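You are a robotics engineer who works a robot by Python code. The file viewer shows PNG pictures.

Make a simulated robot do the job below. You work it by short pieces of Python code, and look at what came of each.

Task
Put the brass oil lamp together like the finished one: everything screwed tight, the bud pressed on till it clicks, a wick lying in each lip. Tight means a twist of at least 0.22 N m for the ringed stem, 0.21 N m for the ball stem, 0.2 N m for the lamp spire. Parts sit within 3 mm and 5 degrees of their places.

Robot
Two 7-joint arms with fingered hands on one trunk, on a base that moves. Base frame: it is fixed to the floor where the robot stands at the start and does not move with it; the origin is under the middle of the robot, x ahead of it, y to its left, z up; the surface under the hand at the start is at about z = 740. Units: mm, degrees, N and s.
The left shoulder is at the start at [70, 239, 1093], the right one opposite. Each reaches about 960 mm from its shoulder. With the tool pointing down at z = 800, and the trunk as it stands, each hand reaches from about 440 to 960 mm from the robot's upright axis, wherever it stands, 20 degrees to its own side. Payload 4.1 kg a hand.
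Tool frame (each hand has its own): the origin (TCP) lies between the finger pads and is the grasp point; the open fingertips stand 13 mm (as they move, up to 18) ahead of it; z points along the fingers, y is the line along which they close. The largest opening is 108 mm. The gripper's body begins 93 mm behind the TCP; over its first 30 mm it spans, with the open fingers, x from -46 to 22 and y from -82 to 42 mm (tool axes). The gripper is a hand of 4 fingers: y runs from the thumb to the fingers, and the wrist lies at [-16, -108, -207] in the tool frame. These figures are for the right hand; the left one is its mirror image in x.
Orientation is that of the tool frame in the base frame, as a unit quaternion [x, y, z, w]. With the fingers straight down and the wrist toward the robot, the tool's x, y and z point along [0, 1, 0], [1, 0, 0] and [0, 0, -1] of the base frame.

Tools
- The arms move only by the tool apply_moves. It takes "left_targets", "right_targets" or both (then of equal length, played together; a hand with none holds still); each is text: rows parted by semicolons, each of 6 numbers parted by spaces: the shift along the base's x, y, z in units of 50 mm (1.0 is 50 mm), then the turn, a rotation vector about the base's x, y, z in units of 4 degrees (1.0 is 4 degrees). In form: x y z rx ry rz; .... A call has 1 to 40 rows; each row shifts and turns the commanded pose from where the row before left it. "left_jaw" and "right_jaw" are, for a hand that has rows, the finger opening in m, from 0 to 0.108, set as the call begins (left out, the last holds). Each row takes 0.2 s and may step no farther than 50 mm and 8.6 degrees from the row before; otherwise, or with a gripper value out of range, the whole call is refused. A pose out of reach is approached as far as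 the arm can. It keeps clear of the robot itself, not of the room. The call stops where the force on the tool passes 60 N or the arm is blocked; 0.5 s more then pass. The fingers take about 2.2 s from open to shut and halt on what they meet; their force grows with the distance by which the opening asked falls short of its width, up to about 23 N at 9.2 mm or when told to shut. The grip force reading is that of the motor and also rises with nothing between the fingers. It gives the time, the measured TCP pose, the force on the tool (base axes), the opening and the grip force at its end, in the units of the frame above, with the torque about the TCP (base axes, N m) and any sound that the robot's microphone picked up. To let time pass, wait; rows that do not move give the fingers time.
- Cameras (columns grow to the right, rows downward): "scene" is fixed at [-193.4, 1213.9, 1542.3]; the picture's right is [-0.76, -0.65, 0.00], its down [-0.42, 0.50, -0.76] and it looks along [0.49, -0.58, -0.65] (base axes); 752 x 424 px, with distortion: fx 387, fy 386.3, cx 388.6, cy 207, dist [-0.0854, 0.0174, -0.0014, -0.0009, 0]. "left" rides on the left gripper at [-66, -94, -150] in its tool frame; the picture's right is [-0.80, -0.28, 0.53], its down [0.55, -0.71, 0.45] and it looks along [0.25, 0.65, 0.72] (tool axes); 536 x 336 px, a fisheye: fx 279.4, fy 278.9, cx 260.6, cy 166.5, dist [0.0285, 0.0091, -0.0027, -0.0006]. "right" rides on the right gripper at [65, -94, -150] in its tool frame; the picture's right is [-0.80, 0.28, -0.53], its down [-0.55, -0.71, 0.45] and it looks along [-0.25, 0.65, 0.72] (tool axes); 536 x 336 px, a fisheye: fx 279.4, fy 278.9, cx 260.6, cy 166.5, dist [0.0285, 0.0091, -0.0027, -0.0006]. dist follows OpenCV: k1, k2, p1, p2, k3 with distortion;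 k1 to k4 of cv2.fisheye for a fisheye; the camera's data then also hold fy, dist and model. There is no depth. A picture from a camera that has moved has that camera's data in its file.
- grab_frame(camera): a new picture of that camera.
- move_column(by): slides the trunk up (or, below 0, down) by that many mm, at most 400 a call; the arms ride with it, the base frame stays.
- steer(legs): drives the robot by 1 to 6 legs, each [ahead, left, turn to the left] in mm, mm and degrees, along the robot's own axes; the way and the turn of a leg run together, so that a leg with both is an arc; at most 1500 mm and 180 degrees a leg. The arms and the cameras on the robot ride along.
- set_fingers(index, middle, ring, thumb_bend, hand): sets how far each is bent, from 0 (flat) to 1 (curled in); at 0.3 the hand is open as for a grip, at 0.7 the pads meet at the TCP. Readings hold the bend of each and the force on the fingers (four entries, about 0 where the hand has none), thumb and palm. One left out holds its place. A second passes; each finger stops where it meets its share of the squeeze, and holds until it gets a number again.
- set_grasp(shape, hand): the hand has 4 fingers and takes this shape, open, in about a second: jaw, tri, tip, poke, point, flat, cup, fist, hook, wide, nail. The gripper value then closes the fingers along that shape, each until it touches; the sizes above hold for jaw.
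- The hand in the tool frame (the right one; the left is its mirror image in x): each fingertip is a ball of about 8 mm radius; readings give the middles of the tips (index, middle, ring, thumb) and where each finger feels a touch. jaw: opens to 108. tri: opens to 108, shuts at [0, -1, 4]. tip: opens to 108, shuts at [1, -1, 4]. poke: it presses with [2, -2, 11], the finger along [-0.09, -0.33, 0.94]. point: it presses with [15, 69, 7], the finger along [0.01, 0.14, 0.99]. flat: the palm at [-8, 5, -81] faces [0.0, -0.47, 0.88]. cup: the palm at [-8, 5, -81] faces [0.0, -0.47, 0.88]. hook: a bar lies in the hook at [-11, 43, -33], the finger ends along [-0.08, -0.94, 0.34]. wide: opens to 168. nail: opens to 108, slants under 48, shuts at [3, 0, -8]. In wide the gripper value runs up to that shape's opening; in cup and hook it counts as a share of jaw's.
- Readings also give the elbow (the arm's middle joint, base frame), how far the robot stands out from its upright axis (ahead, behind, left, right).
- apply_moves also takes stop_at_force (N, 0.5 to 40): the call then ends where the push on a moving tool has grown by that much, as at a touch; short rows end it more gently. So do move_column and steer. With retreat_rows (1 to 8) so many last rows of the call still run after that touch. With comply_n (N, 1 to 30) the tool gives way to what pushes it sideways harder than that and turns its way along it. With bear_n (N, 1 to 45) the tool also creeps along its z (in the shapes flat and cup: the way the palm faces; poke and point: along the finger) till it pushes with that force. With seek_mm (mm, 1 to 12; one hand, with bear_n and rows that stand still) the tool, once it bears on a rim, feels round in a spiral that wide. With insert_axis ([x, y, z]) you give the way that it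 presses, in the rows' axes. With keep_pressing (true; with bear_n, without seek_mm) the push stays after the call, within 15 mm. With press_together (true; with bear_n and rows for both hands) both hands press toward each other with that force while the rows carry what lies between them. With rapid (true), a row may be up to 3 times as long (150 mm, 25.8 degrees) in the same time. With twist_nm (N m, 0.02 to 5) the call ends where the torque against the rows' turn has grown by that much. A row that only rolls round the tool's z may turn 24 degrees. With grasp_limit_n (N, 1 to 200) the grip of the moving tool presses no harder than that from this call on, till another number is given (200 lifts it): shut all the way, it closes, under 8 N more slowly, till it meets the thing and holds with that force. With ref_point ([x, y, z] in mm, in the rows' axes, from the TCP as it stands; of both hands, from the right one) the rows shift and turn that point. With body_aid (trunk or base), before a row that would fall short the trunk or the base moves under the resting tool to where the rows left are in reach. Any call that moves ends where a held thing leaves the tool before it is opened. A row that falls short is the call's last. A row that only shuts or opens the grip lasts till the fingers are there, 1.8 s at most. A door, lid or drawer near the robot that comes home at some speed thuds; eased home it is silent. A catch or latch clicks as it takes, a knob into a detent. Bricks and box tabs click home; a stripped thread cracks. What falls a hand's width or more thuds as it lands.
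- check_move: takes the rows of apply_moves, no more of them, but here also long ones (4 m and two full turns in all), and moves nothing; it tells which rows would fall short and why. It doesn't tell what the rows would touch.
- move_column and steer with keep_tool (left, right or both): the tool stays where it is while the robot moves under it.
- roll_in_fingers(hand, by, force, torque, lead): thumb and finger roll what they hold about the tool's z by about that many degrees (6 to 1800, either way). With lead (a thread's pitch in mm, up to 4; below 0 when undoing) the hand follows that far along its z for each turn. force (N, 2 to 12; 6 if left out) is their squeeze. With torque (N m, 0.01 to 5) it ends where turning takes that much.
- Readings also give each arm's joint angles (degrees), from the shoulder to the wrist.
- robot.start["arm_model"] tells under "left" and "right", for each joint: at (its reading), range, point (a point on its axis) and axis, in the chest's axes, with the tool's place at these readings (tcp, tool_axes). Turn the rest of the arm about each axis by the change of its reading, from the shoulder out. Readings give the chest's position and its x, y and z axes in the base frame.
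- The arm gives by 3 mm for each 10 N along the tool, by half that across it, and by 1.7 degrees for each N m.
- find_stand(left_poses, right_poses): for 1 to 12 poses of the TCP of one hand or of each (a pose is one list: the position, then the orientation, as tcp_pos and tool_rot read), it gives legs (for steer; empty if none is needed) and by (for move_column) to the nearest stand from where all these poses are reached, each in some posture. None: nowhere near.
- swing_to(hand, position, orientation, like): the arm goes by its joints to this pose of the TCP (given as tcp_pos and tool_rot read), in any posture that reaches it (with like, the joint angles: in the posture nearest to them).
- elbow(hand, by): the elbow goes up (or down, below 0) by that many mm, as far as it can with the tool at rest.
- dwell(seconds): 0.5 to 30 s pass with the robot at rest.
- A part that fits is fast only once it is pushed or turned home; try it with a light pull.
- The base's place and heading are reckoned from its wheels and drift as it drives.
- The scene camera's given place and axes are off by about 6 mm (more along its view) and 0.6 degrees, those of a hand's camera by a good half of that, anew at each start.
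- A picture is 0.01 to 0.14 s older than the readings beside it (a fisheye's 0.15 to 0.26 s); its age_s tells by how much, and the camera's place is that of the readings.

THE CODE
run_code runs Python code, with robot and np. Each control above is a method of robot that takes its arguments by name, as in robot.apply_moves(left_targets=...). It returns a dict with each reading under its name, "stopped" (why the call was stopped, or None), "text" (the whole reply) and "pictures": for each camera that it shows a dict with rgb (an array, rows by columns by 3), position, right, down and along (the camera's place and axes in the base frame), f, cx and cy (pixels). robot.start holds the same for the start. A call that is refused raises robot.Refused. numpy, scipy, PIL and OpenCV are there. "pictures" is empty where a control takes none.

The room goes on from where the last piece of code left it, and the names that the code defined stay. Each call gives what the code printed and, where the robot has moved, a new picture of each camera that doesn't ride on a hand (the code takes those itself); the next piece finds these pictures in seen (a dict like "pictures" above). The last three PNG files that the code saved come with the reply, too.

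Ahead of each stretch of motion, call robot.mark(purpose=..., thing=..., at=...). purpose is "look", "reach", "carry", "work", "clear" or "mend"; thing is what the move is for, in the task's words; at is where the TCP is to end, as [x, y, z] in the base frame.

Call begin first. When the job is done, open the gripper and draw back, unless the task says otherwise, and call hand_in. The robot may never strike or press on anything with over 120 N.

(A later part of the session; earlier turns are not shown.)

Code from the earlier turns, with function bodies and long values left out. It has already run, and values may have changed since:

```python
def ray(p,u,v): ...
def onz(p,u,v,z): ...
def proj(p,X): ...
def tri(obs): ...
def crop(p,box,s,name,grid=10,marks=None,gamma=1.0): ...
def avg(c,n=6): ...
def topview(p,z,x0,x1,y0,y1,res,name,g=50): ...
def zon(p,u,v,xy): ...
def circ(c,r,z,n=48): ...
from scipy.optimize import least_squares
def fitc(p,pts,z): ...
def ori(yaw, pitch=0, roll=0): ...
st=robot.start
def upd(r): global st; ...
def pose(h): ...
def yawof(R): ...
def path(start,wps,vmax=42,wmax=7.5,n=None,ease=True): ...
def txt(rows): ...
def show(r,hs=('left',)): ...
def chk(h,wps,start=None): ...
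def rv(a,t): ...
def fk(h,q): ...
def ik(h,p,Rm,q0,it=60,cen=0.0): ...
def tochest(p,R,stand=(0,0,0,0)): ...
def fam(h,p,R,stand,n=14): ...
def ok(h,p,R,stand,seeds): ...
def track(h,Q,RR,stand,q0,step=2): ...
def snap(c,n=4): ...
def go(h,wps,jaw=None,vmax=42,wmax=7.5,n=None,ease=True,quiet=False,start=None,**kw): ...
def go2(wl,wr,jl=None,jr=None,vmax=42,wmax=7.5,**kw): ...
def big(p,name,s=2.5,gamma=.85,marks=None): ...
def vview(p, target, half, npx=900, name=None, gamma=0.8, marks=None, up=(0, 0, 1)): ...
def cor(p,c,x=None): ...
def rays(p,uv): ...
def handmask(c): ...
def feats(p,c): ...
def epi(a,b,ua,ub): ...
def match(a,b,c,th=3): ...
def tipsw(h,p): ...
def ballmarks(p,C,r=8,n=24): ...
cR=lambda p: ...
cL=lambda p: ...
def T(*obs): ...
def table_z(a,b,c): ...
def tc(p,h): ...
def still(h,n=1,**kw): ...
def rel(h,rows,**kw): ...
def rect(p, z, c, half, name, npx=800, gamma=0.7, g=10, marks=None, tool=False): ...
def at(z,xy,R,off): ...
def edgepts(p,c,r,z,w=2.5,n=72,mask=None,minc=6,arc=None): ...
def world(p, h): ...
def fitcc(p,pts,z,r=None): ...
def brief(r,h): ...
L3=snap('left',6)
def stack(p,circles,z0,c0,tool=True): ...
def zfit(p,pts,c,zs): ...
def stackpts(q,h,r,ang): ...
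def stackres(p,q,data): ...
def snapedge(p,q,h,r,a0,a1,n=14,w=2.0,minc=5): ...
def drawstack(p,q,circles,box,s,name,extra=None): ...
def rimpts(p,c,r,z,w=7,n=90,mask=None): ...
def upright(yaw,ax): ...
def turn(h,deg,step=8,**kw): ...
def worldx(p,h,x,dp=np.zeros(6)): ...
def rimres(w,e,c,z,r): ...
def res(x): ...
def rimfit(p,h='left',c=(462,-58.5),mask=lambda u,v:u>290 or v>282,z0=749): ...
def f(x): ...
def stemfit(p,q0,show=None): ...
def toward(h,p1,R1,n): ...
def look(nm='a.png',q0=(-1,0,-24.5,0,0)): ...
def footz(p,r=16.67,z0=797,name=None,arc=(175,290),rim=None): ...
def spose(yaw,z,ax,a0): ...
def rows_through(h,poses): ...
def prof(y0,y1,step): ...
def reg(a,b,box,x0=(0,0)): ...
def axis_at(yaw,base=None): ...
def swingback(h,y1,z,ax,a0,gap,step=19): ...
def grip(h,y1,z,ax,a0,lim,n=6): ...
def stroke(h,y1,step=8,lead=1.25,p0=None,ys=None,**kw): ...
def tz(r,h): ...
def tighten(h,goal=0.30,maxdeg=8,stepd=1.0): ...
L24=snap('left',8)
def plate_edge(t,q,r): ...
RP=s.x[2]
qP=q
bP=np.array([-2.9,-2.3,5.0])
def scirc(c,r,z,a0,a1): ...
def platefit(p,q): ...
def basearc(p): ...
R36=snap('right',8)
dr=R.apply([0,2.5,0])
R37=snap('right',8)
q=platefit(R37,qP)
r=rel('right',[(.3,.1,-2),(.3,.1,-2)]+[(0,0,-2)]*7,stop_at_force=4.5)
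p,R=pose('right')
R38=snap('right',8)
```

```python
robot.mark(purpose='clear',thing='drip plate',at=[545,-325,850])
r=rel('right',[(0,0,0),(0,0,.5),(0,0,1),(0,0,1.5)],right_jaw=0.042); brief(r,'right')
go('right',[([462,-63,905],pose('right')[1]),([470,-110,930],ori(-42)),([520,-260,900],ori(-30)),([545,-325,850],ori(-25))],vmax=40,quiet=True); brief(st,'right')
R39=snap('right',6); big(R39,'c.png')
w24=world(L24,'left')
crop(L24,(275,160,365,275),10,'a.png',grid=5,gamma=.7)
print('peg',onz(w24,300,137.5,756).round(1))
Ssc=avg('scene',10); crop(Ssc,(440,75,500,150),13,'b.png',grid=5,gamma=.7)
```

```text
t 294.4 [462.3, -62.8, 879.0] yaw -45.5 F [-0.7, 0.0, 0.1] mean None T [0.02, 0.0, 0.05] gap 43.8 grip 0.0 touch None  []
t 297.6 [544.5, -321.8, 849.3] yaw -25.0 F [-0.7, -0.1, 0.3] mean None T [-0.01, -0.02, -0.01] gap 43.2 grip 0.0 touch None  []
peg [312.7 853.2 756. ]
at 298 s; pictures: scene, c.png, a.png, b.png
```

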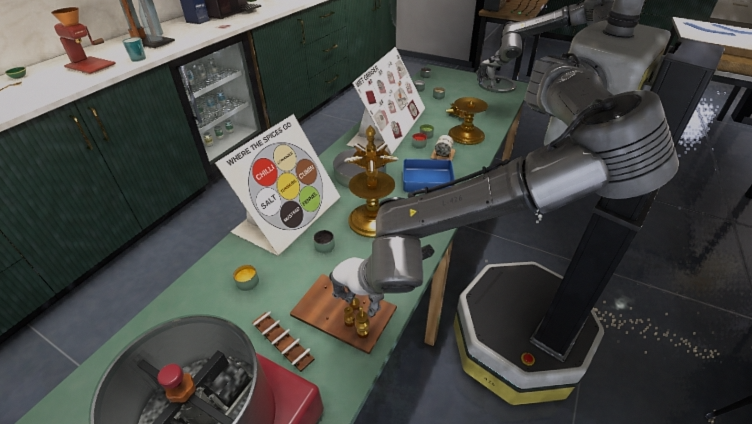

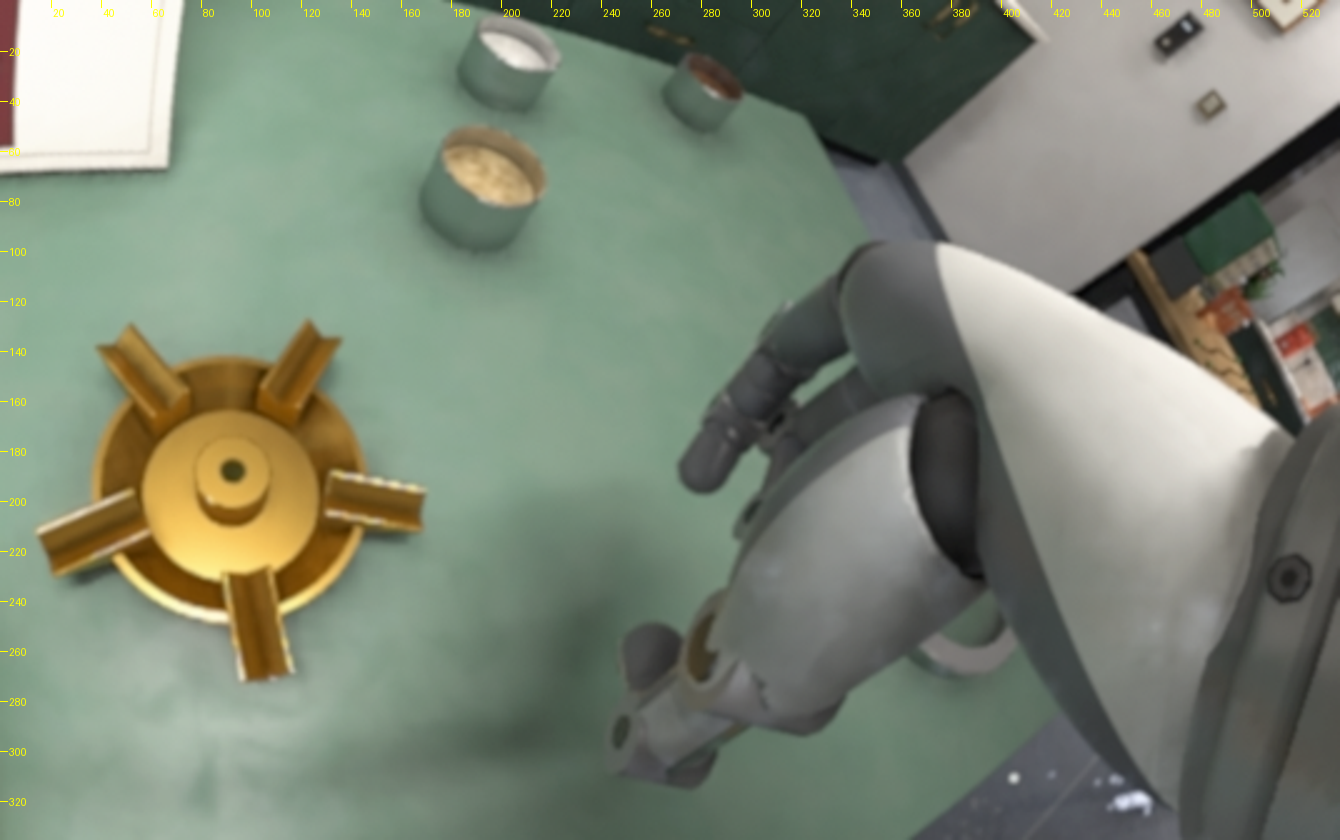

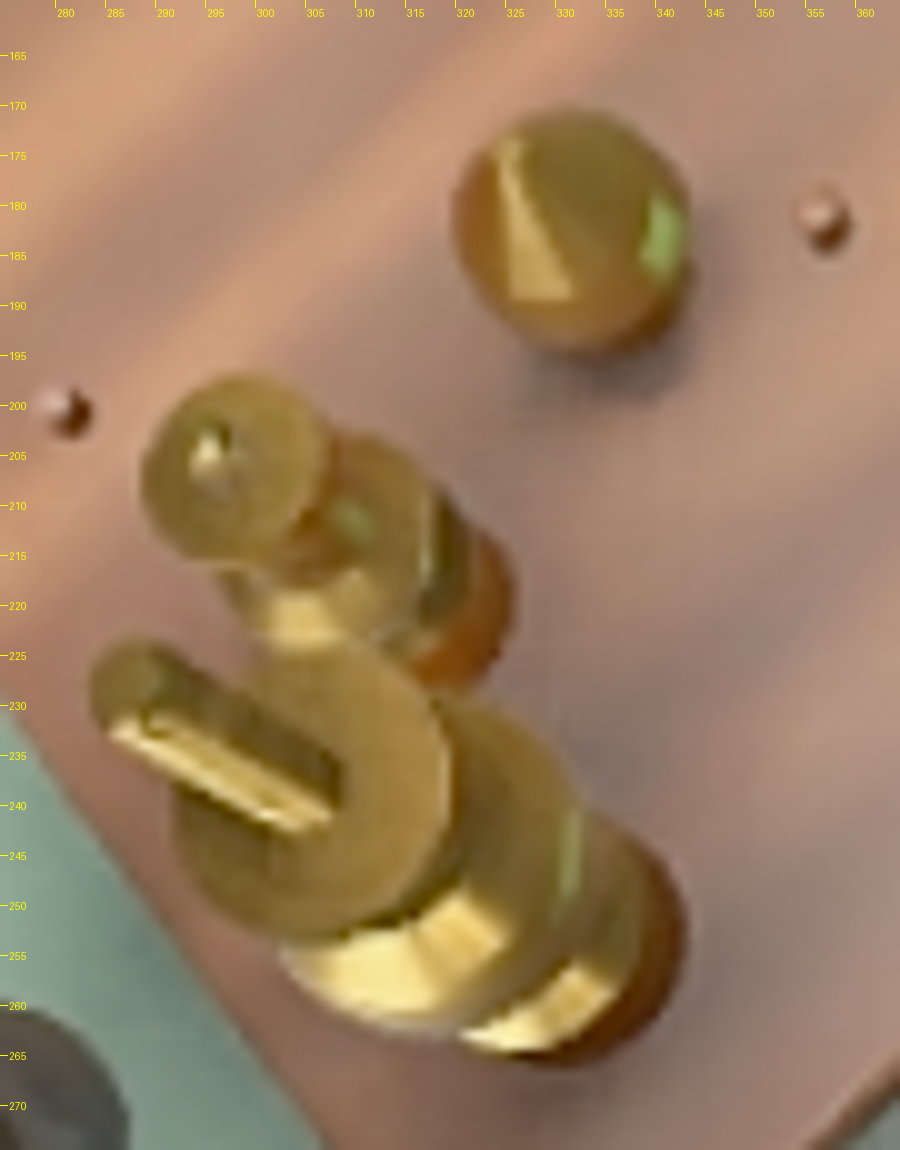

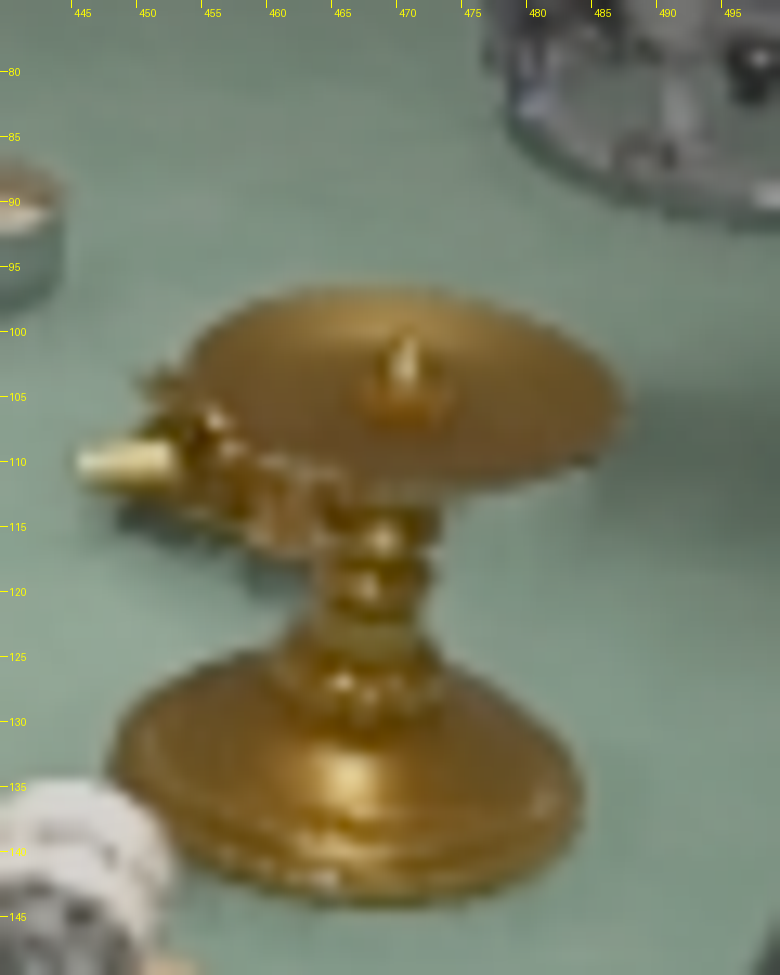

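```python
topB=[(291.5,240),(293,247),(298,252),(305,253.5),(312,251.5),(317.5,245.5),(319.6,237),(317.5,229),(311,224.3),(304,223.5)]
botB=[(338,243.5),(342,247.5),(343.5,253),(341.5,260),(336,265),(330,266.5)]
ballB=[(320,229),(327,232),(332,238.5),(333.3,246),(331,254),(324,260.5),(317,263.3),(308,261),(302.5,255)]
cb=fitcc(w24,botB,751.4); print('bottom free',cb,'r13.5',fitcc(w24,botB,751.4,13.5))
c=fitcc(w24,botB,751.4,13.7)[0]
print('top',zfit(w24,topB,c,np.arange(790,850,.25)),'ball',zfit(w24,ballB,c,np.arange(760,830,.25)),'stud',zon(w24,288,228.3,c).round(1))
topS=[(288.7,207),(290.5,213),(296,216),(303,213.5),(307.3,206),(305,199.5),(299,196.6),(292.5,199.5)]
botS=[(322,212),(325.3,215.5),(326.2,220),(324,225.5),(320,228.5)]
cS=fitcc(w24,botS,751.4,13)[0]; print('spire',cS,zfit(w24,topS,cS,np.arange(770,830,.25)),zon(w24,295.7,204,cS).round(1))
vview(world(L3,'left'),[405,579,985],(50,100),1300,'a.png',gamma=.75)
vview(world(L3,'left'),[405,579,915],(40,50),900,'b.png',gamma=.65)
```

```text
bottom free (array([154.51, 885.19,  13.37]), np.float64(0.08), 6) r13.5 (array([154.63, 885.31]), np.float64(0.07), 6)
top (np.float64(821.75), array([155.39, 884.77,  13.25])) ball (np.float64(794.0), array([154.81, 885.41,  16.37])) stud [155.4 884.7 854.8]
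spire [199.4  885.43] (np.float64(799.25), array([199.66, 884.85,  10.26])) [199.8 884.4 804.9]
at 298 s; pictures: a.png, b.png
```

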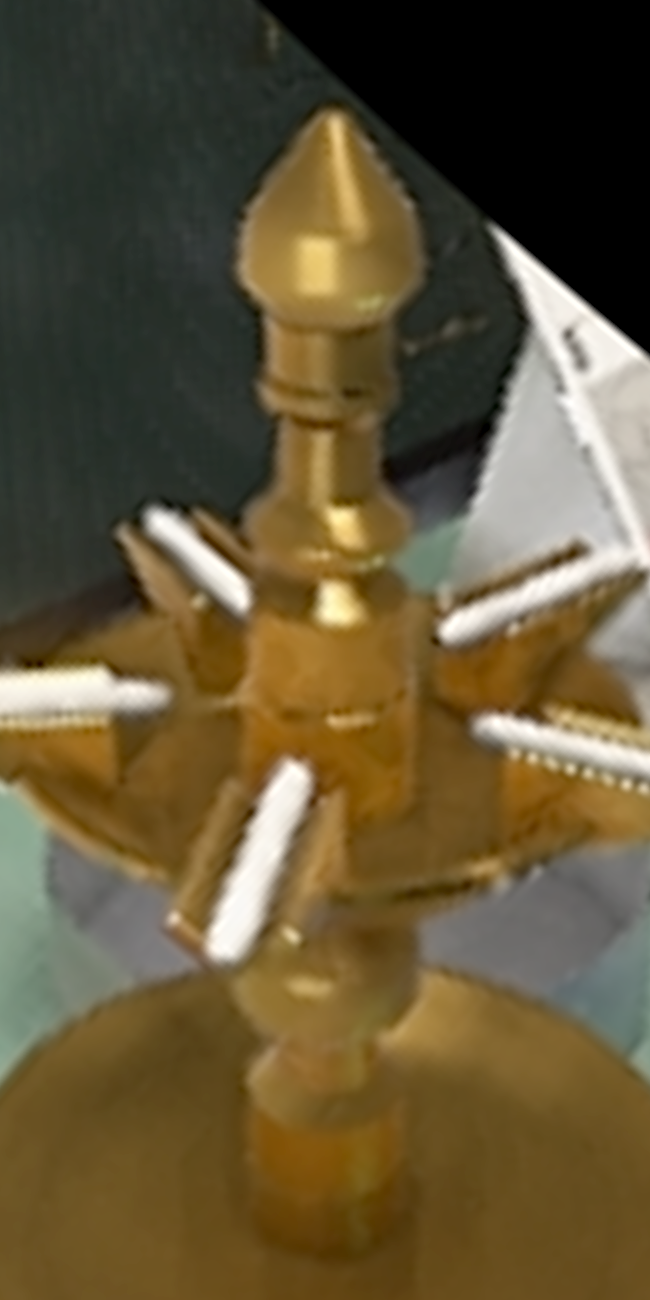

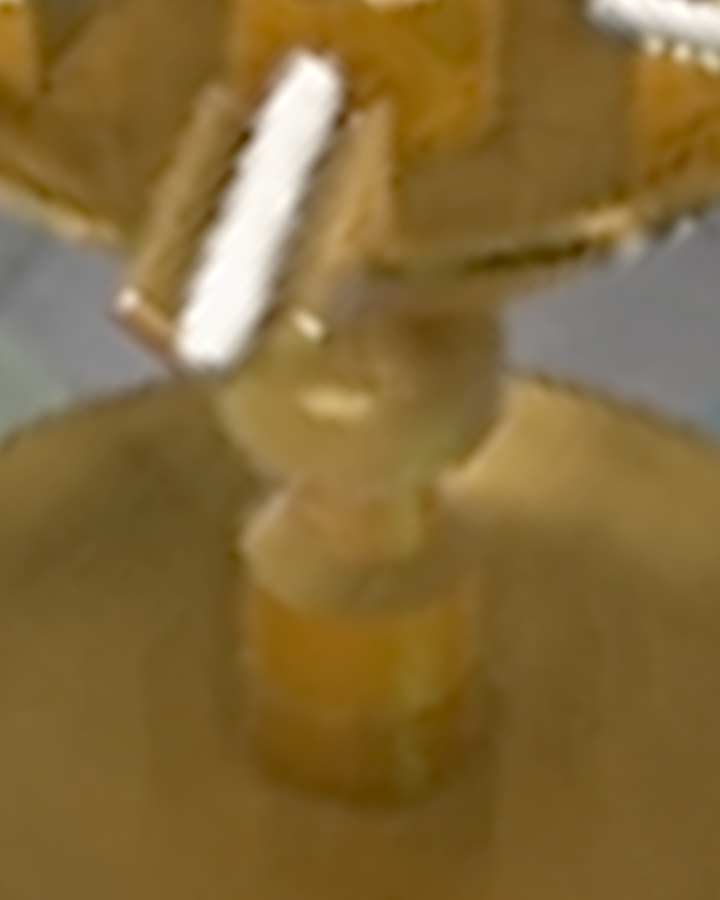

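```python
robot.mark(purpose='reach',thing='ball stem',at=[155,885,814])
r=upd(robot.set_grasp(shape='tip',hand='left')); print(r['left_fingertips'])
Rl=upright(-25,[0,-0.04,1])
W=[([154.8,885.2,850],Rl),([154.8,885.2,815],Rl)]
chk('left',W)
go('left',W[:1],jaw=0.046,n=7,quiet=True); brief(st,'left'); print(st['left_fingertips'],st['left_joint angles'])
L25=snap('left',8); crop(L25,(200,150,350,300),7,'a.png',grid=5,gamma=.7,marks=ballmarks(tc(L25,'left'),np.array(st['left_fingertips'])[[0,3]],7.5))
```

```text
[[-0.3, 60.0, 4.2], [10.1, -3.9, -48.6], [26.9, -6.9, -59.5], [6.7, -59.2, 2.1]]
left hand would fall short: row 2 (row 2: joint 2, 3 at its end (1 is at the shoulder); short by 10.0 mm and 0.0 degrees; another posture of the arm reaches the last pose; with body_aid the robot looks for a place from which the rows are in reach)
left fingertips at the last pose, as now bent (base frame): [[209.0, 860.0, 813.0], [153.0, 897.0, 864.0], [157.0, 914.0, 875.0], [103.0, 917.0, 811.0]]
t 300.4 [153.6, 885.1, 849.4] yaw -25.0 F [0.0, -0.1, -0.8] mean None T [-0.02, -0.01, -0.02] gap 44.2 grip 0.0 touch None  []
[[0.2, 28.7, 3.8], [9.8, -5.6, -51.2], [26.9, -6.9, -59.5], [3.4, -30.6, 2.0]] [111.4, 142.3, -143.3, 94.7, 134.5, -46.9, -79.4]
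at 300 s; pictures: scene, a.png
```

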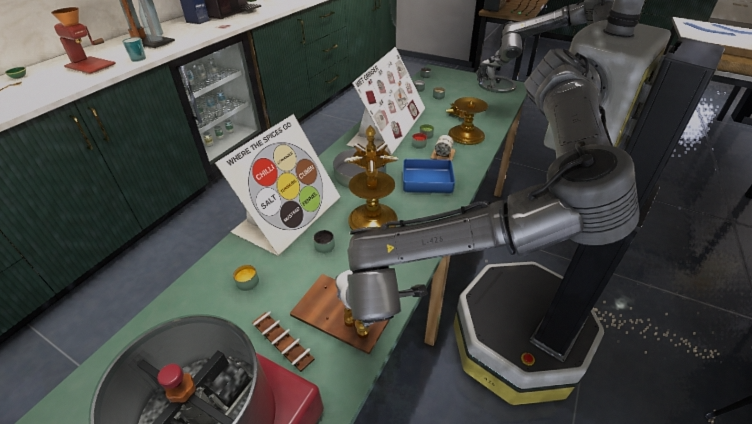

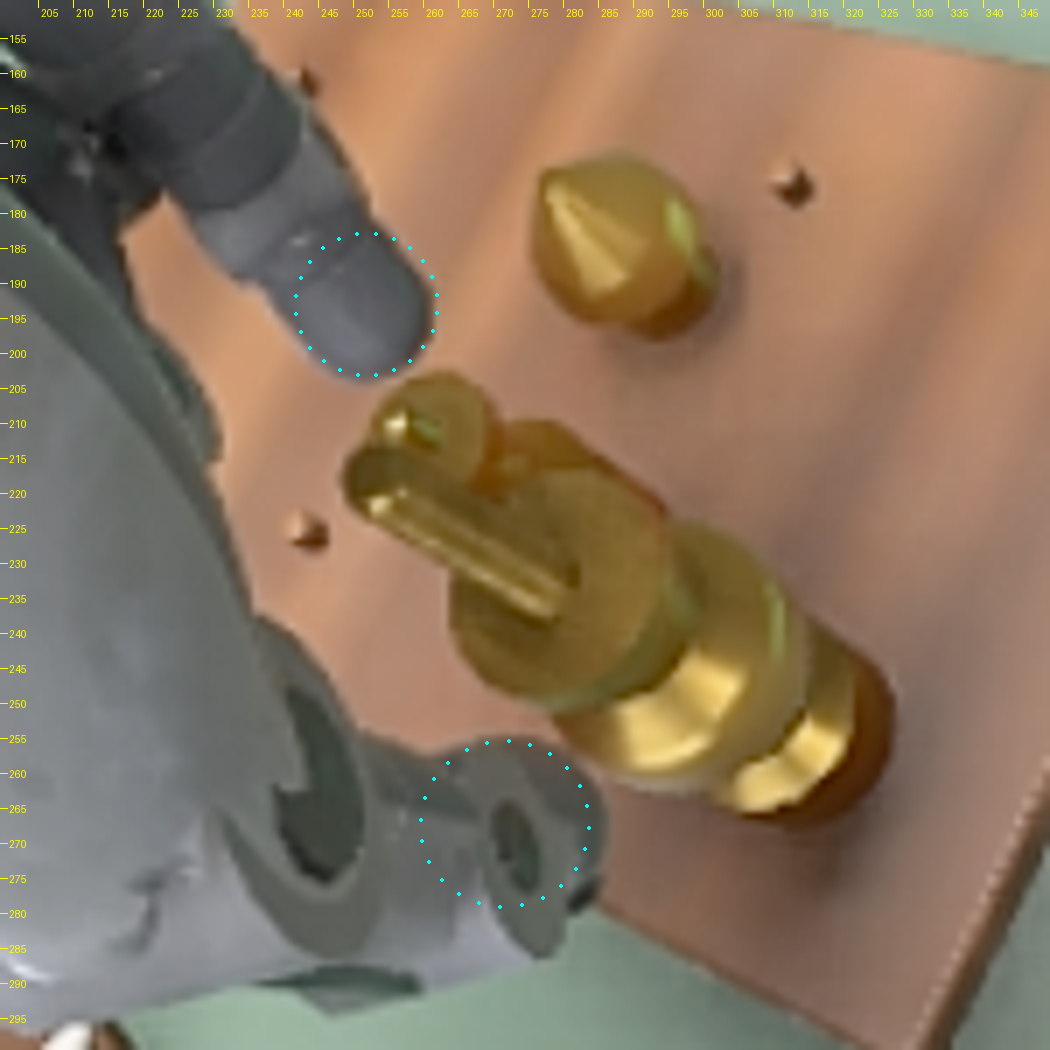

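```python
w25=world(L25,'left'); t25=tc(L25,'left')
T((w24,288,228.3),(w25,253,217.7))
topB5=[(263.7,235),(265.5,243),(271,248),(279,249),(287,245.5),(292.5,238),(294.8,229),(292.5,221),(286,216.3),(278,215)]
botB5=[(321,241.5),(326,246.5),(327.5,253),(325.5,260.5),(320,266),(312,268)]
flB5=[(299.3,232),(298,240),(293,246),(286,250),(280,251.3)]
c=fitcc(w25,botB5,751.4,13.45)[0]; print(c,fitcc(w25,botB5,751.4)); print('top',zfit(w25,topB5,c,np.arange(790,850,.25)),'flange',zfit(w25,flB5,c,np.arange(790,850,.25)),zon(w25,253,217.7,c).round(1))
for y in (-10,5,20,35):
    print(y,end=' '); p,R=pose('left'); Rl=upright(y,[0,-0.04,1])
    print(robot.check_move(left_targets=txt(path((p,R),[([154.5,885.2,812],Rl)],vmax=10,wmax=7)[0]))['text'].split('\n')[0])
```

```text
[153.8 883.9 858.5] [0.5 0.5]
[156.6  885.39] (array([156.85, 885.49,  13.67]), np.float64(0.04), 6)
top (np.float64(822.0), array([156.69, 884.06,  13.43])) flange (np.float64(815.25), array([156.79, 883.56,  13.74])) [156.7 884.7 855.5]
-10 left hand would fall short: row 5 (row 5: joint 2, 3 at its end (1 is at the shoulder); short by 8.0 mm and 2.0 degrees; another posture of the arm reaches the last pose; with body_aid the robot looks for a place from which the rows are in reach)
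5 left hand would fall short: row 5 (row 5: joint 2, 3 at its end (1 is at the shoulder); short by 8.0 mm and 5.0 degrees; another posture of the arm reaches the last pose; with body_aid the robot looks for a place from which the rows are in reach)
20 every row is in reach
35 every row is in reach
at 300 s; pictures: scene
```

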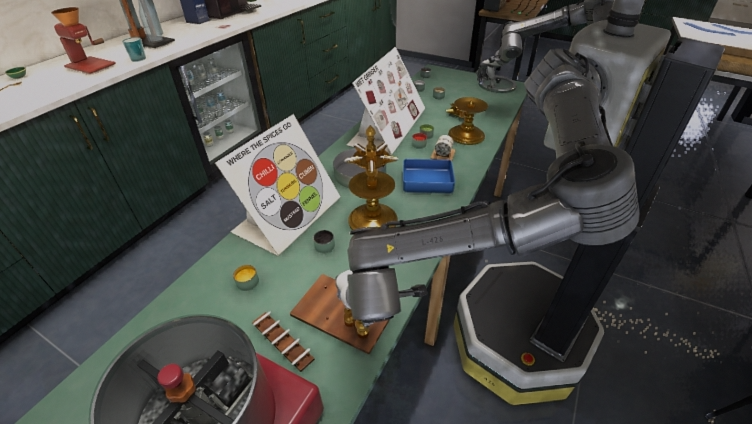

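```python
Rl=upright(30,[0,-0.045,1]); tB=at(809.5,(155.8,884.8),Rl,np.array([0.5,-0.5,3]))
go('left',[(tB+[0,0,14],upright(18,[0,-0.045,1])),(tB,Rl)],vmax=10,quiet=True); brief(st,'left'); print(st['left_fingertips'],st['left_joint angles'])
L26=snap('left',8); t26=tc(L26,'left')
p,R=pose('left'); dn=R.inv().apply([0,0,-1.]); q=np.r_[R.inv().apply(np.array([155.8,884.8,822])-p),dn[:2]/dn[2]]; print(q.round(2))
CB=[(0,13.35),(28,16.4),(70.5,13.45)]
drawstack(t26,q,CB,(200,160,340,290),8,'a.png',extra=ballmarks(t26,np.array(st['left_fingertips'])[[0,3]],7.5))
```

```text
t 302.9 [156.8, 884.2, 814.7] yaw 30.0 F [0.2, -0.3, 0.1] mean None T [0.01, 0.02, 0.02] gap 47.6 grip 0.0 touch None  []
[[-0.2, 30.8, 3.6], [9.9, -3.3, -51.4], [26.9, -6.9, -59.5], [3.4, -30.6, 2.0]] [66.5, 120.8, -133.4, 115.2, 149.9, 20.7, -36.1]
[ 1.02 -0.25 -7.32  0.   -0.04]
at 303 s; pictures: scene, a.png
```

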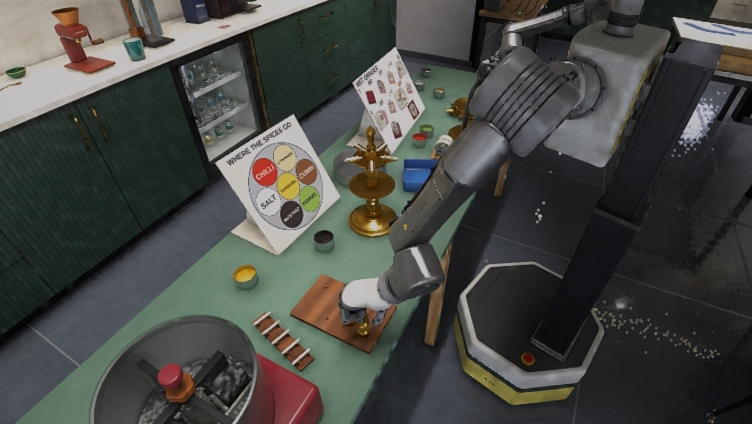

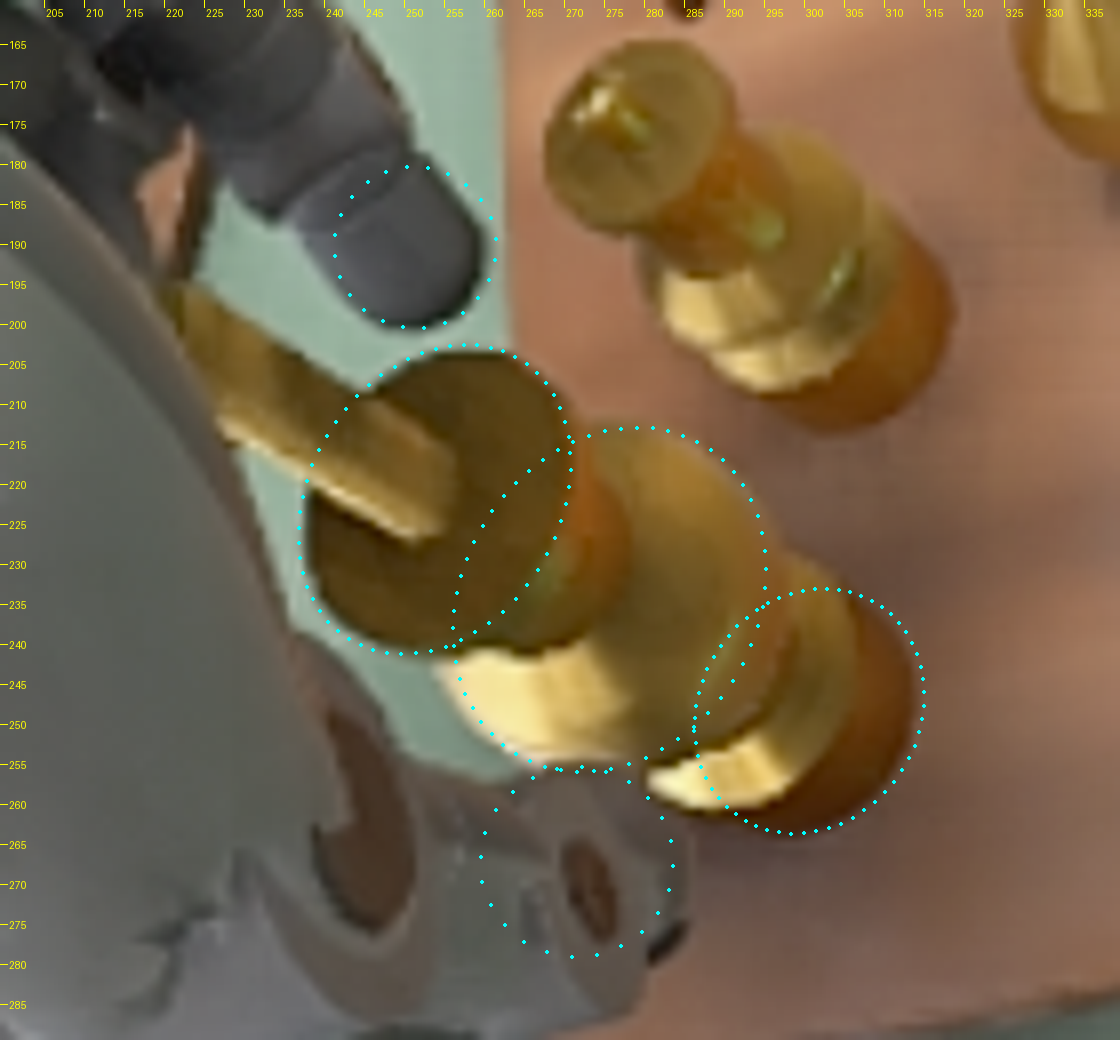

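```python
r=rel('left',[(0,0,-1.2),(0,0,-1.2)]+[(0,0,0)]*7,left_jaw=0.0,grasp_limit_n=16); brief(r,'left'); print(r['left_fingertips'],r['left_finger forces'])
if r['left_grasp_force']<12: r=still('left',3); brief(r,'left')
robot.mark(purpose='carry',thing='ball stem onto the ringed stem',at=[462,-58,950])
r=rel('left',[(0,0,3),(0,0,5),(0,0,8),(0,0,12),(0,0,12),(0,0,8),(0,0,0),(0,0,0)]); brief(r,'left'); print(r['left_fingertips'],r['left_joint angles'])
L27=snap('left',8); t27=tc(L27,'left'); drawstack(t27,[q[0],q[1],q[2]-2.4,q[3],q[4]],CB,(200,160,340,290),8,'a.png')
WB1=[([230,830,1030],ori(15)),([390,640,1165],ori(-8)),([480,380,1175],ori(-18)),([495,150,1145],ori(-15)),([480,10,1040],ori(-20)),([472,-30,985],ori(-25))]
chk('left',WB1+[([462,-58,940],ori(-25))])
```

```text
t 305.4 [157.6, 883.8, 811.4] yaw 30.0 F [0.2, -0.6, 1.4] mean [-0.29, 0.49, 0.45] T [0.01, 0.0, 0.01] gap 13.8 grip 9.3 touch [[-1.0, 8.4, 4.6], [2.1, 3.2, -37.0], None, [-1.4, -12.8, 2.0]]  []
[[-1.0, 12.8, 3.6], [10.0, -4.3, -56.4], [26.2, -6.6, -65.3], [1.6, -18.4, 3.1]] [7.2, 0.5, 0.0, 0.1, 6.9, 0.0]
t 307.2 [157.4, 884.0, 810.9] yaw 30.0 F [0.1, 1.6, 4.1] mean [0.34, 0.46, 1.47] T [-0.01, 0.02, 0.02] gap 13.7 grip 15.9 touch [[-1.5, 7.2, 4.6], [2.5, 1.0, -42.6], None, [-0.2, -11.8, 2.5]]  []
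t 309.3 [157.4, 884.5, 857.9] yaw 30.0 F [-1.0, 0.2, -3.3] mean [-0.42, 0.18, -2.66] T [0.02, 0.01, 0.02] gap 12.5 grip 16.2 touch [[-1.3, 6.8, 3.6], None, None, [-0.1, -12.6, 2.0]]  []
[[-1.0, 12.8, 3.6], [8.7, -2.3, -63.7], [27.3, -4.4, -70.7], [0.2, -17.1, 2.0]] [48.8, 125.6, -113.0, 118.5, 154.2, 16.6, -37.6]
left hand would fall short: row 4, 5, 6, 7 (row 4: joint 1, 2 at its end (1 is at the shoulder); short by 141.0 mm and 2.0 degrees; another posture of the arm reaches the last pose; with body_aid the robot looks for a place from which the rows are in reach)
left fingertips at the last pose, as now bent (base frame): [[472.0, -64.0, 937.0], [463.0, -48.0, 1005.0], [468.0, -31.0, 1012.0], [446.0, -50.0, 938.0]]
at 309 s; pictures: scene, a.png
```

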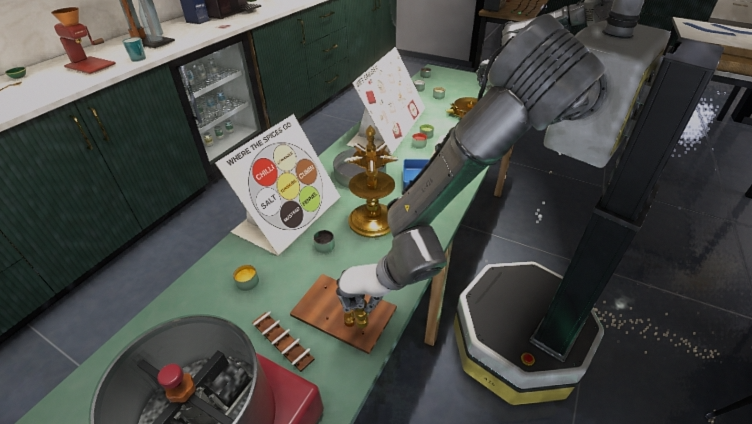

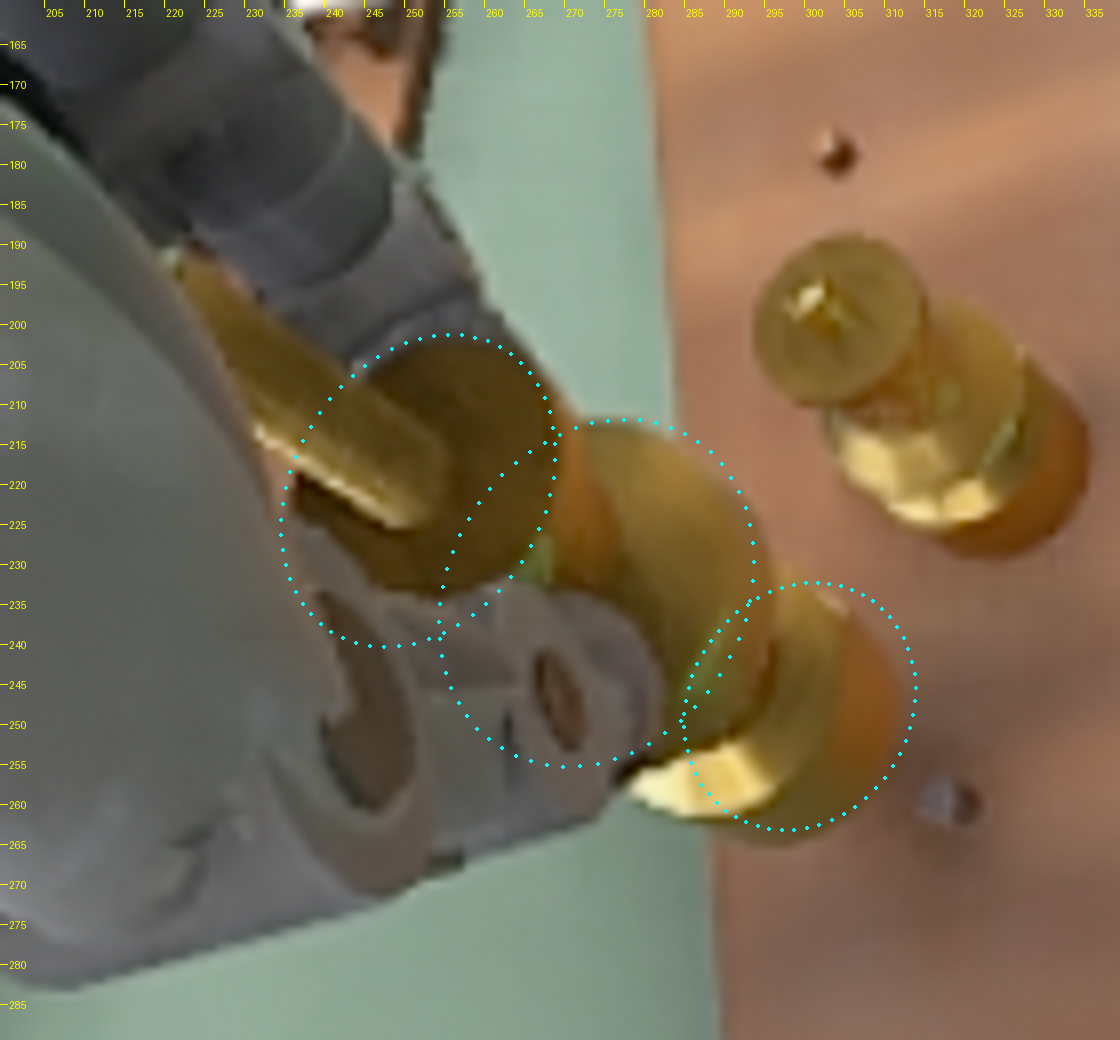

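```python
def tryp(h,W,vmax=45,wmax=7.5):
    rows=path(pose(h),W,vmax,wmax)[0]
    if len(rows)>40: return 'too long %d'%len(rows)
    return '%d rows: '%len(rows)+robot.check_move(**{h+'_targets':txt(rows)})['text'].split('\n')[0][:150]
for ya,yb,yc,yd in ((15,-8,-18,-15),(-10,-30,-30,-25),(-25,-45,-50,-40),(30,30,10,0),(45,45,20,0),(0,-60,-70,-50)):
    W=[([230,830,1030],ori(ya)),([390,640,1165],ori(yb)),([480,380,1175],ori(yc)),([495,150,1145],ori(yd)),([480,10,1040],ori(-25)),([472,-30,985],ori(-25))]
    print((ya,yb,yc,yd),tryp('left',W))
for xa,xb in ((430,540),(470,560)):
    W=[([280,850,1030],ori(10)),([xa,660,1165],ori(-10)),([xb,400,1175],ori(-20)),([530,150,1145],ori(-20)),([485,10,1040],ori(-25)),([472,-30,985],ori(-25))]
    print(xa,xb,tryp('left',W))
```

```text
(15, -8, -18, -15) 33 rows: every row is in reach
(-10, -30, -30, -25) 34 rows: every row is in reach
(-25, -45, -50, -40) 36 rows: every row is in reach
(30, 30, 10, 0) 33 rows: left hand would fall short: row 6, 7, 8, 9, 10, 11, 12, 13, 14, 15, 16, 17, 18, 19, 20, 21, 22, 23, 24, 25, 26, 27, 28, 29, 30, 31, 32, 33 (row 6: joi
(45, 45, 20, 0) 33 rows: left hand would fall short: row 5, 6, 7, 8, 9, 10, 11, 12, 13, 14, 15, 16, 17, 18, 19, 20, 21, 22, 23, 24, 25, 26, 27, 28, 29, 30, 31, 32 (row 5: join
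(0, -60, -70, -50) 35 rows: every row is in reach
430 540 34 rows: every row is in reach
470 560 35 rows: every row is in reach
at 309 s; pictures: scene
```

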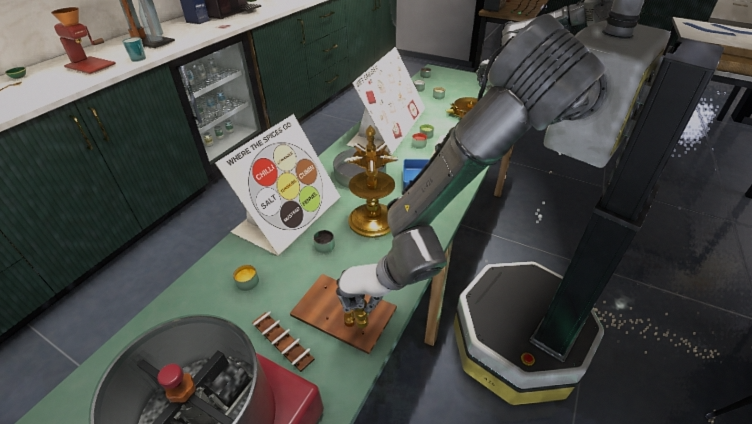

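```python
W=[([235,830,1030],ori(-5)),([395,640,1165],ori(-25)),([485,380,1175],ori(-28)),([497,150,1145],ori(-25)),([480,10,1040],ori(-20)),([474,-35,985],ori(-15))]
s=tryp('left',W); print(s)
if 'every row' in s:
    go('left',W,vmax=45)
    L28=snap('left',8); big(L28,'a.png'); crop(L28,(220,180,370,290),8,'b.png',grid=5,gamma=.7)
```

```text
33 rows: every row is in reach
t 317.1 stopped None
left [473.9, -36.6, 985.0] yaw -15.0 z [ 0.006 -0.001 -1.   ] F [-0.6, 0.0, -2.2] T [-0.02, -0.04, 0.0] gap 12.2 grip 15.8
   q [83.6, 10.3, -77.7, 104.5, 43.7, -91.3, 95.1] elbow [402.1, 347.8, 1172.0] ff [14.6, 0.0, 0.1, 0.0, 14.6, 0.1]
   | left joints allow a turn about the tool's z of: [170.0, -100.0]
at 317 s; pictures: scene, a.png, b.png
```

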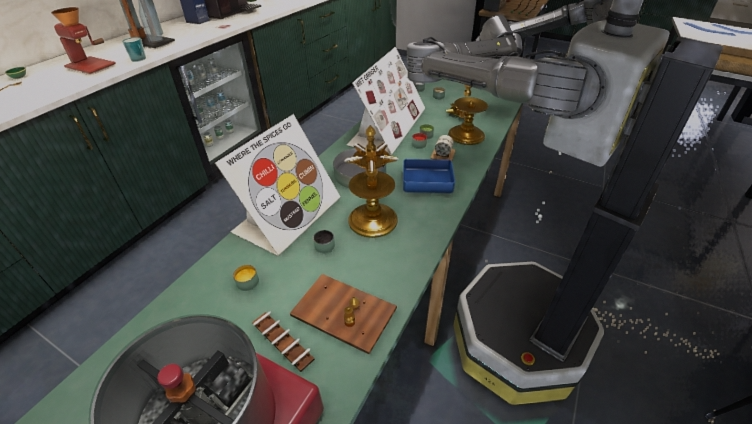

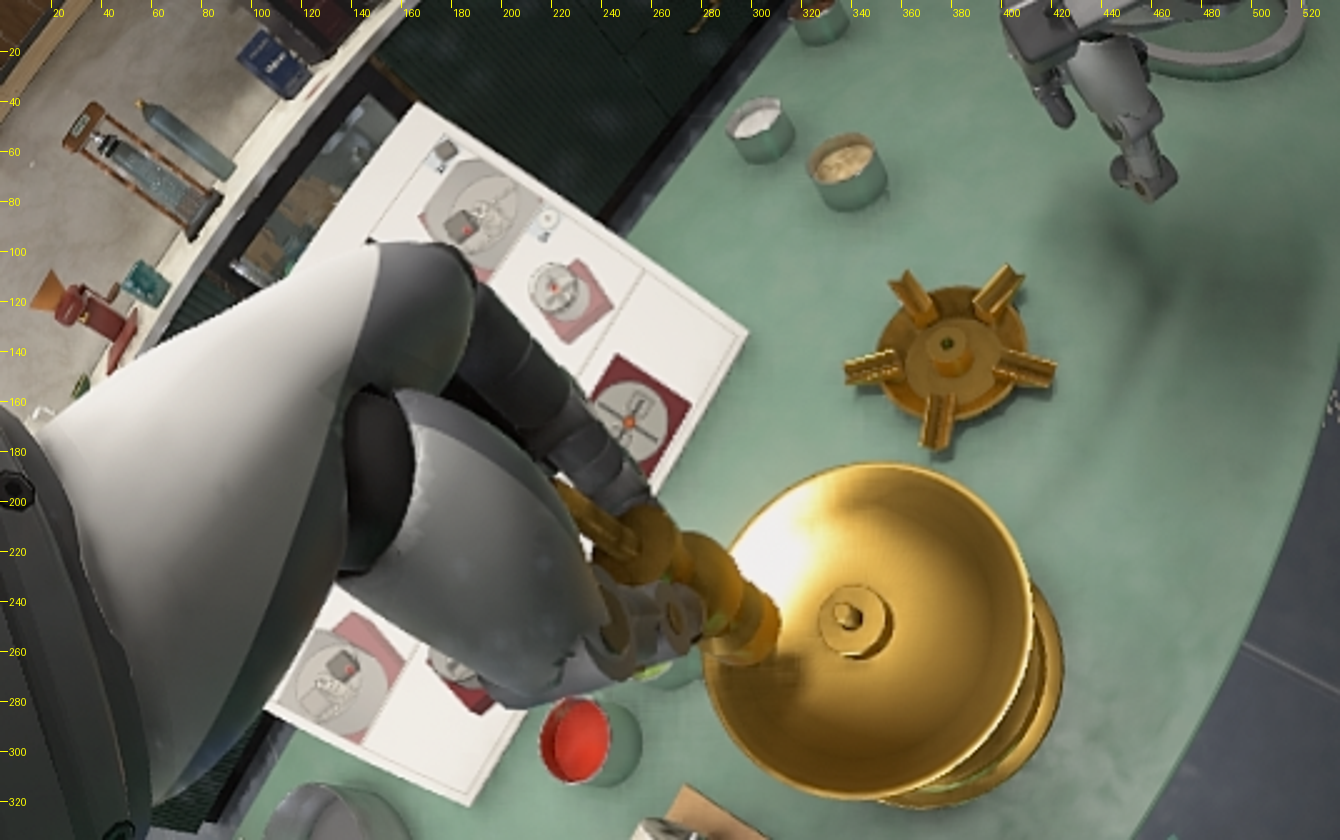

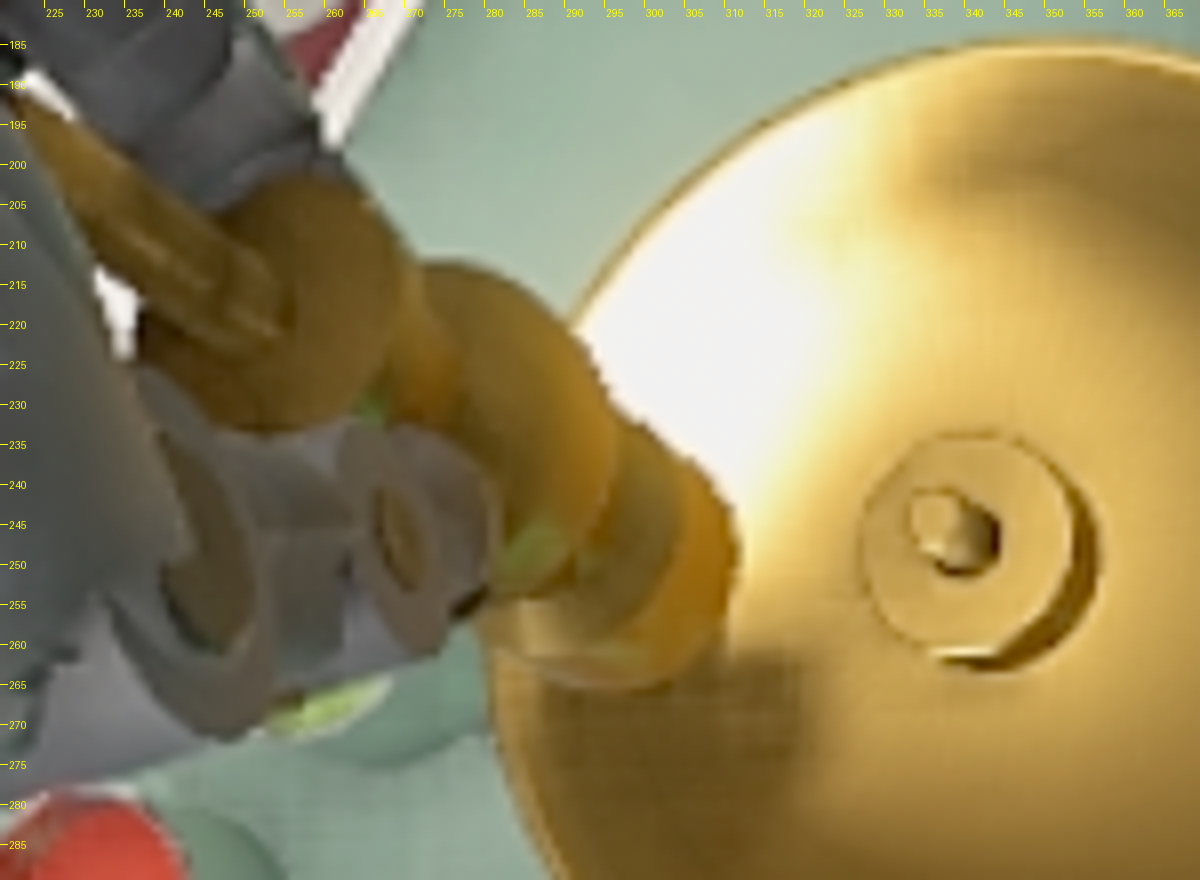

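```python
def partfit(p,q0,circles,zt,show=None,box=(215,180,330,280),h='left',ws=(3,2,1.5)):
    t=tc(p,h); q=np.array(q0,float)
    for w in ws:
        D=[(hh,r,snapedge(t,q,hh,r,a0,a1,14,w)) for hh,r,a0,a1 in circles]
        D=[d for d in D if len(d[2])]
        s=least_squares(lambda q:np.r_[stackres(t,q,D),(q[2]-zt)/.3],q,loss='soft_l1',f_scale=.4); q=s.x
    if show: drawstack(t,q,[c[:2] for c in circles],box,9,show,extra=np.concatenate([d[2] for d in D]))
    return q,np.median(np.abs(s.fun)).round(2)
CBf=[(0,13.3,60,235),(70.5,13.45,165,310)]
p=L26; dn=p['R'].inv().apply([0,0,-1.]); q26,e=partfit(L26,[1,-.25,-7.3,0,-.04],CBf,-7.3); print('untouched',q26.round(3),e,'true down',(dn[:2]/dn[2]).round(3))
qB,e=partfit(L28,[0.5,-.5,-10.7,0.03,-.05],CBf,-10.7,'a.png'); bB=stackpts(qB,70.5,0,np.zeros(1))[0]; print(qB.round(3),e,bB.round(1))
w28=world(L28,'left')
for z in (893,895.5,898): print(onz(w28,336.6,244.2,z).round(1),onz(w28,340.3,247.4,z-12.5).round(1))
print(onz(cL(L28),336.6,244.2,895.5).round(1))
e=rimpts(w28,(462,-58),66.5,879,mask=lambda u,v:(v<235 and u>295) or (v>272 and u<340)); print(fitcc(w28,e,879))
```

```text
untouched [ 0.881 -0.375 -7.293  0.017 -0.04 ] 0.12 true down [ 0.    -0.044]
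[ -0.046  -0.444 -10.674   0.049  -0.069] 0.29 [ 3.4 -5.3 59.6]
[462.8 -57.4 893. ] [462.6 -56.9 880.5]
[461.8 -57.6 895.5] [461.7 -57.1 883. ]
[460.8 -57.8 898. ] [460.8 -57.3 885.5]
[463.2 -58.3 895.5]
(array([463.56, -56.36,  65.73]), np.float64(0.26), 48)
at 317 s; pictures: a.png
```

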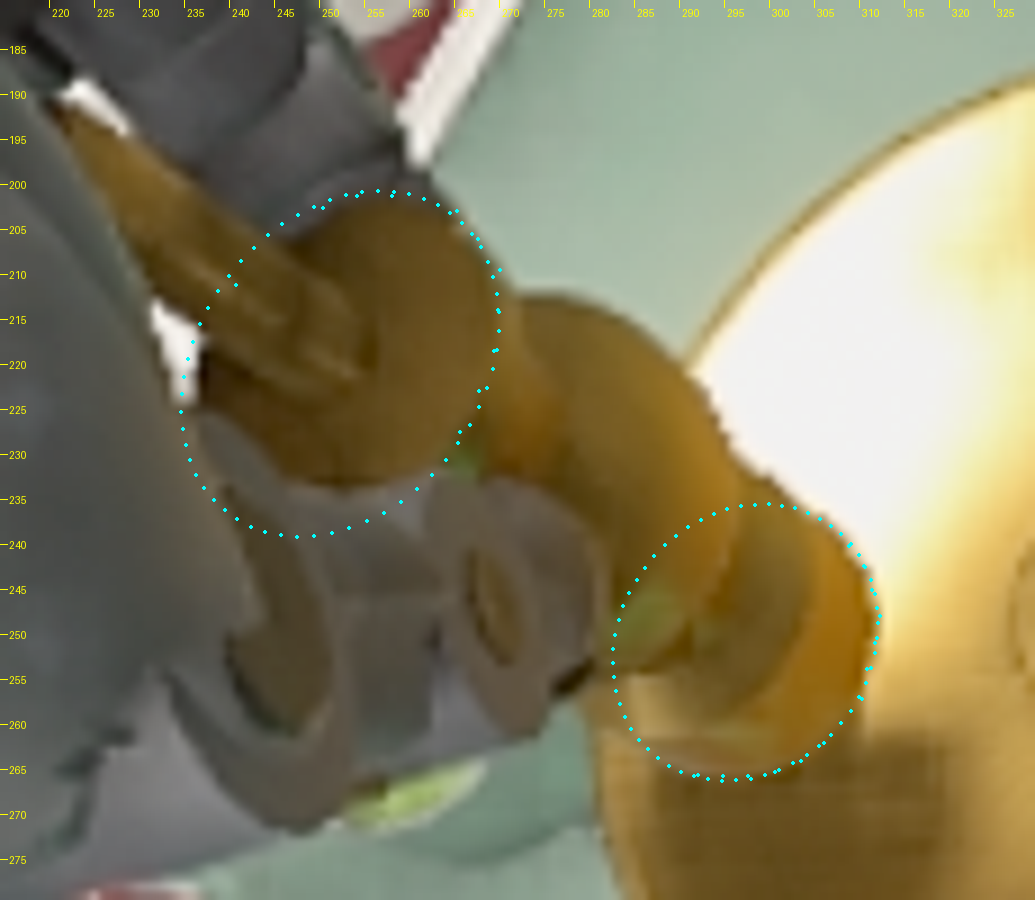

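```python
axB=[0.037,-0.066,1]; studB=np.array([461.8,-57.6,895.5]); Rn=upright(-15,axB)
rim28=fitcc(w28,e,879)[0]
go('left',[(at(912,studB,Rn,bB),Rn),(at(900,studB,Rn,bB),Rn)],vmax=12,wmax=3,quiet=True); brief(st,'left')
def checkB(show='a.png'):
    p=snap('left',8); w=world(p,'left'); q,e=partfit(p,qB,CBf,-10.7,show,box=(215,180,340,290)); b=stackpts(q,70.5,0,np.zeros(1))[0]
    er=rimpts(w,(462,-58),66.5,879,mask=lambda u,v:(v<225 and u>290) or (v>275 and u<300)); rf=fitcc(w,er,879,rim28[2])[0]
    sd=studB[:2]+rf-rim28[:2]; bw=p['tcp']+p['R'].apply(b)
    print(q.round(3),e,'bottom',bw.round(1),'stud',sd.round(1),'offset',(sd-bw[:2]).round(1),'lean',np.degrees(p['R'].apply([q[3]-.012,q[4]+.003,1])[:2]).round(1),len(er)); return p,sd-bw[:2]
L29,off=checkB(); big(L29,'b.png')
```

```text
t 318.6 [462.0, -56.8, 960.9] yaw -15.0 F [-0.4, 0.3, -2.6] mean None T [-0.02, -0.02, -0.03] gap 12.4 grip 15.9 touch [[-1.2, 8.0, 2.6], None, None, [-0.3, -11.4, 0.5]]  []
[ -0.501  -0.043 -10.71    0.052  -0.077] 0.24 bottom [460.6 -55.6 901.1] stud [461.7 -57.7] offset [ 1.1 -2.1] lean [-0.5  0.2] 34
at 319 s; pictures: scene, a.png, b.png
```

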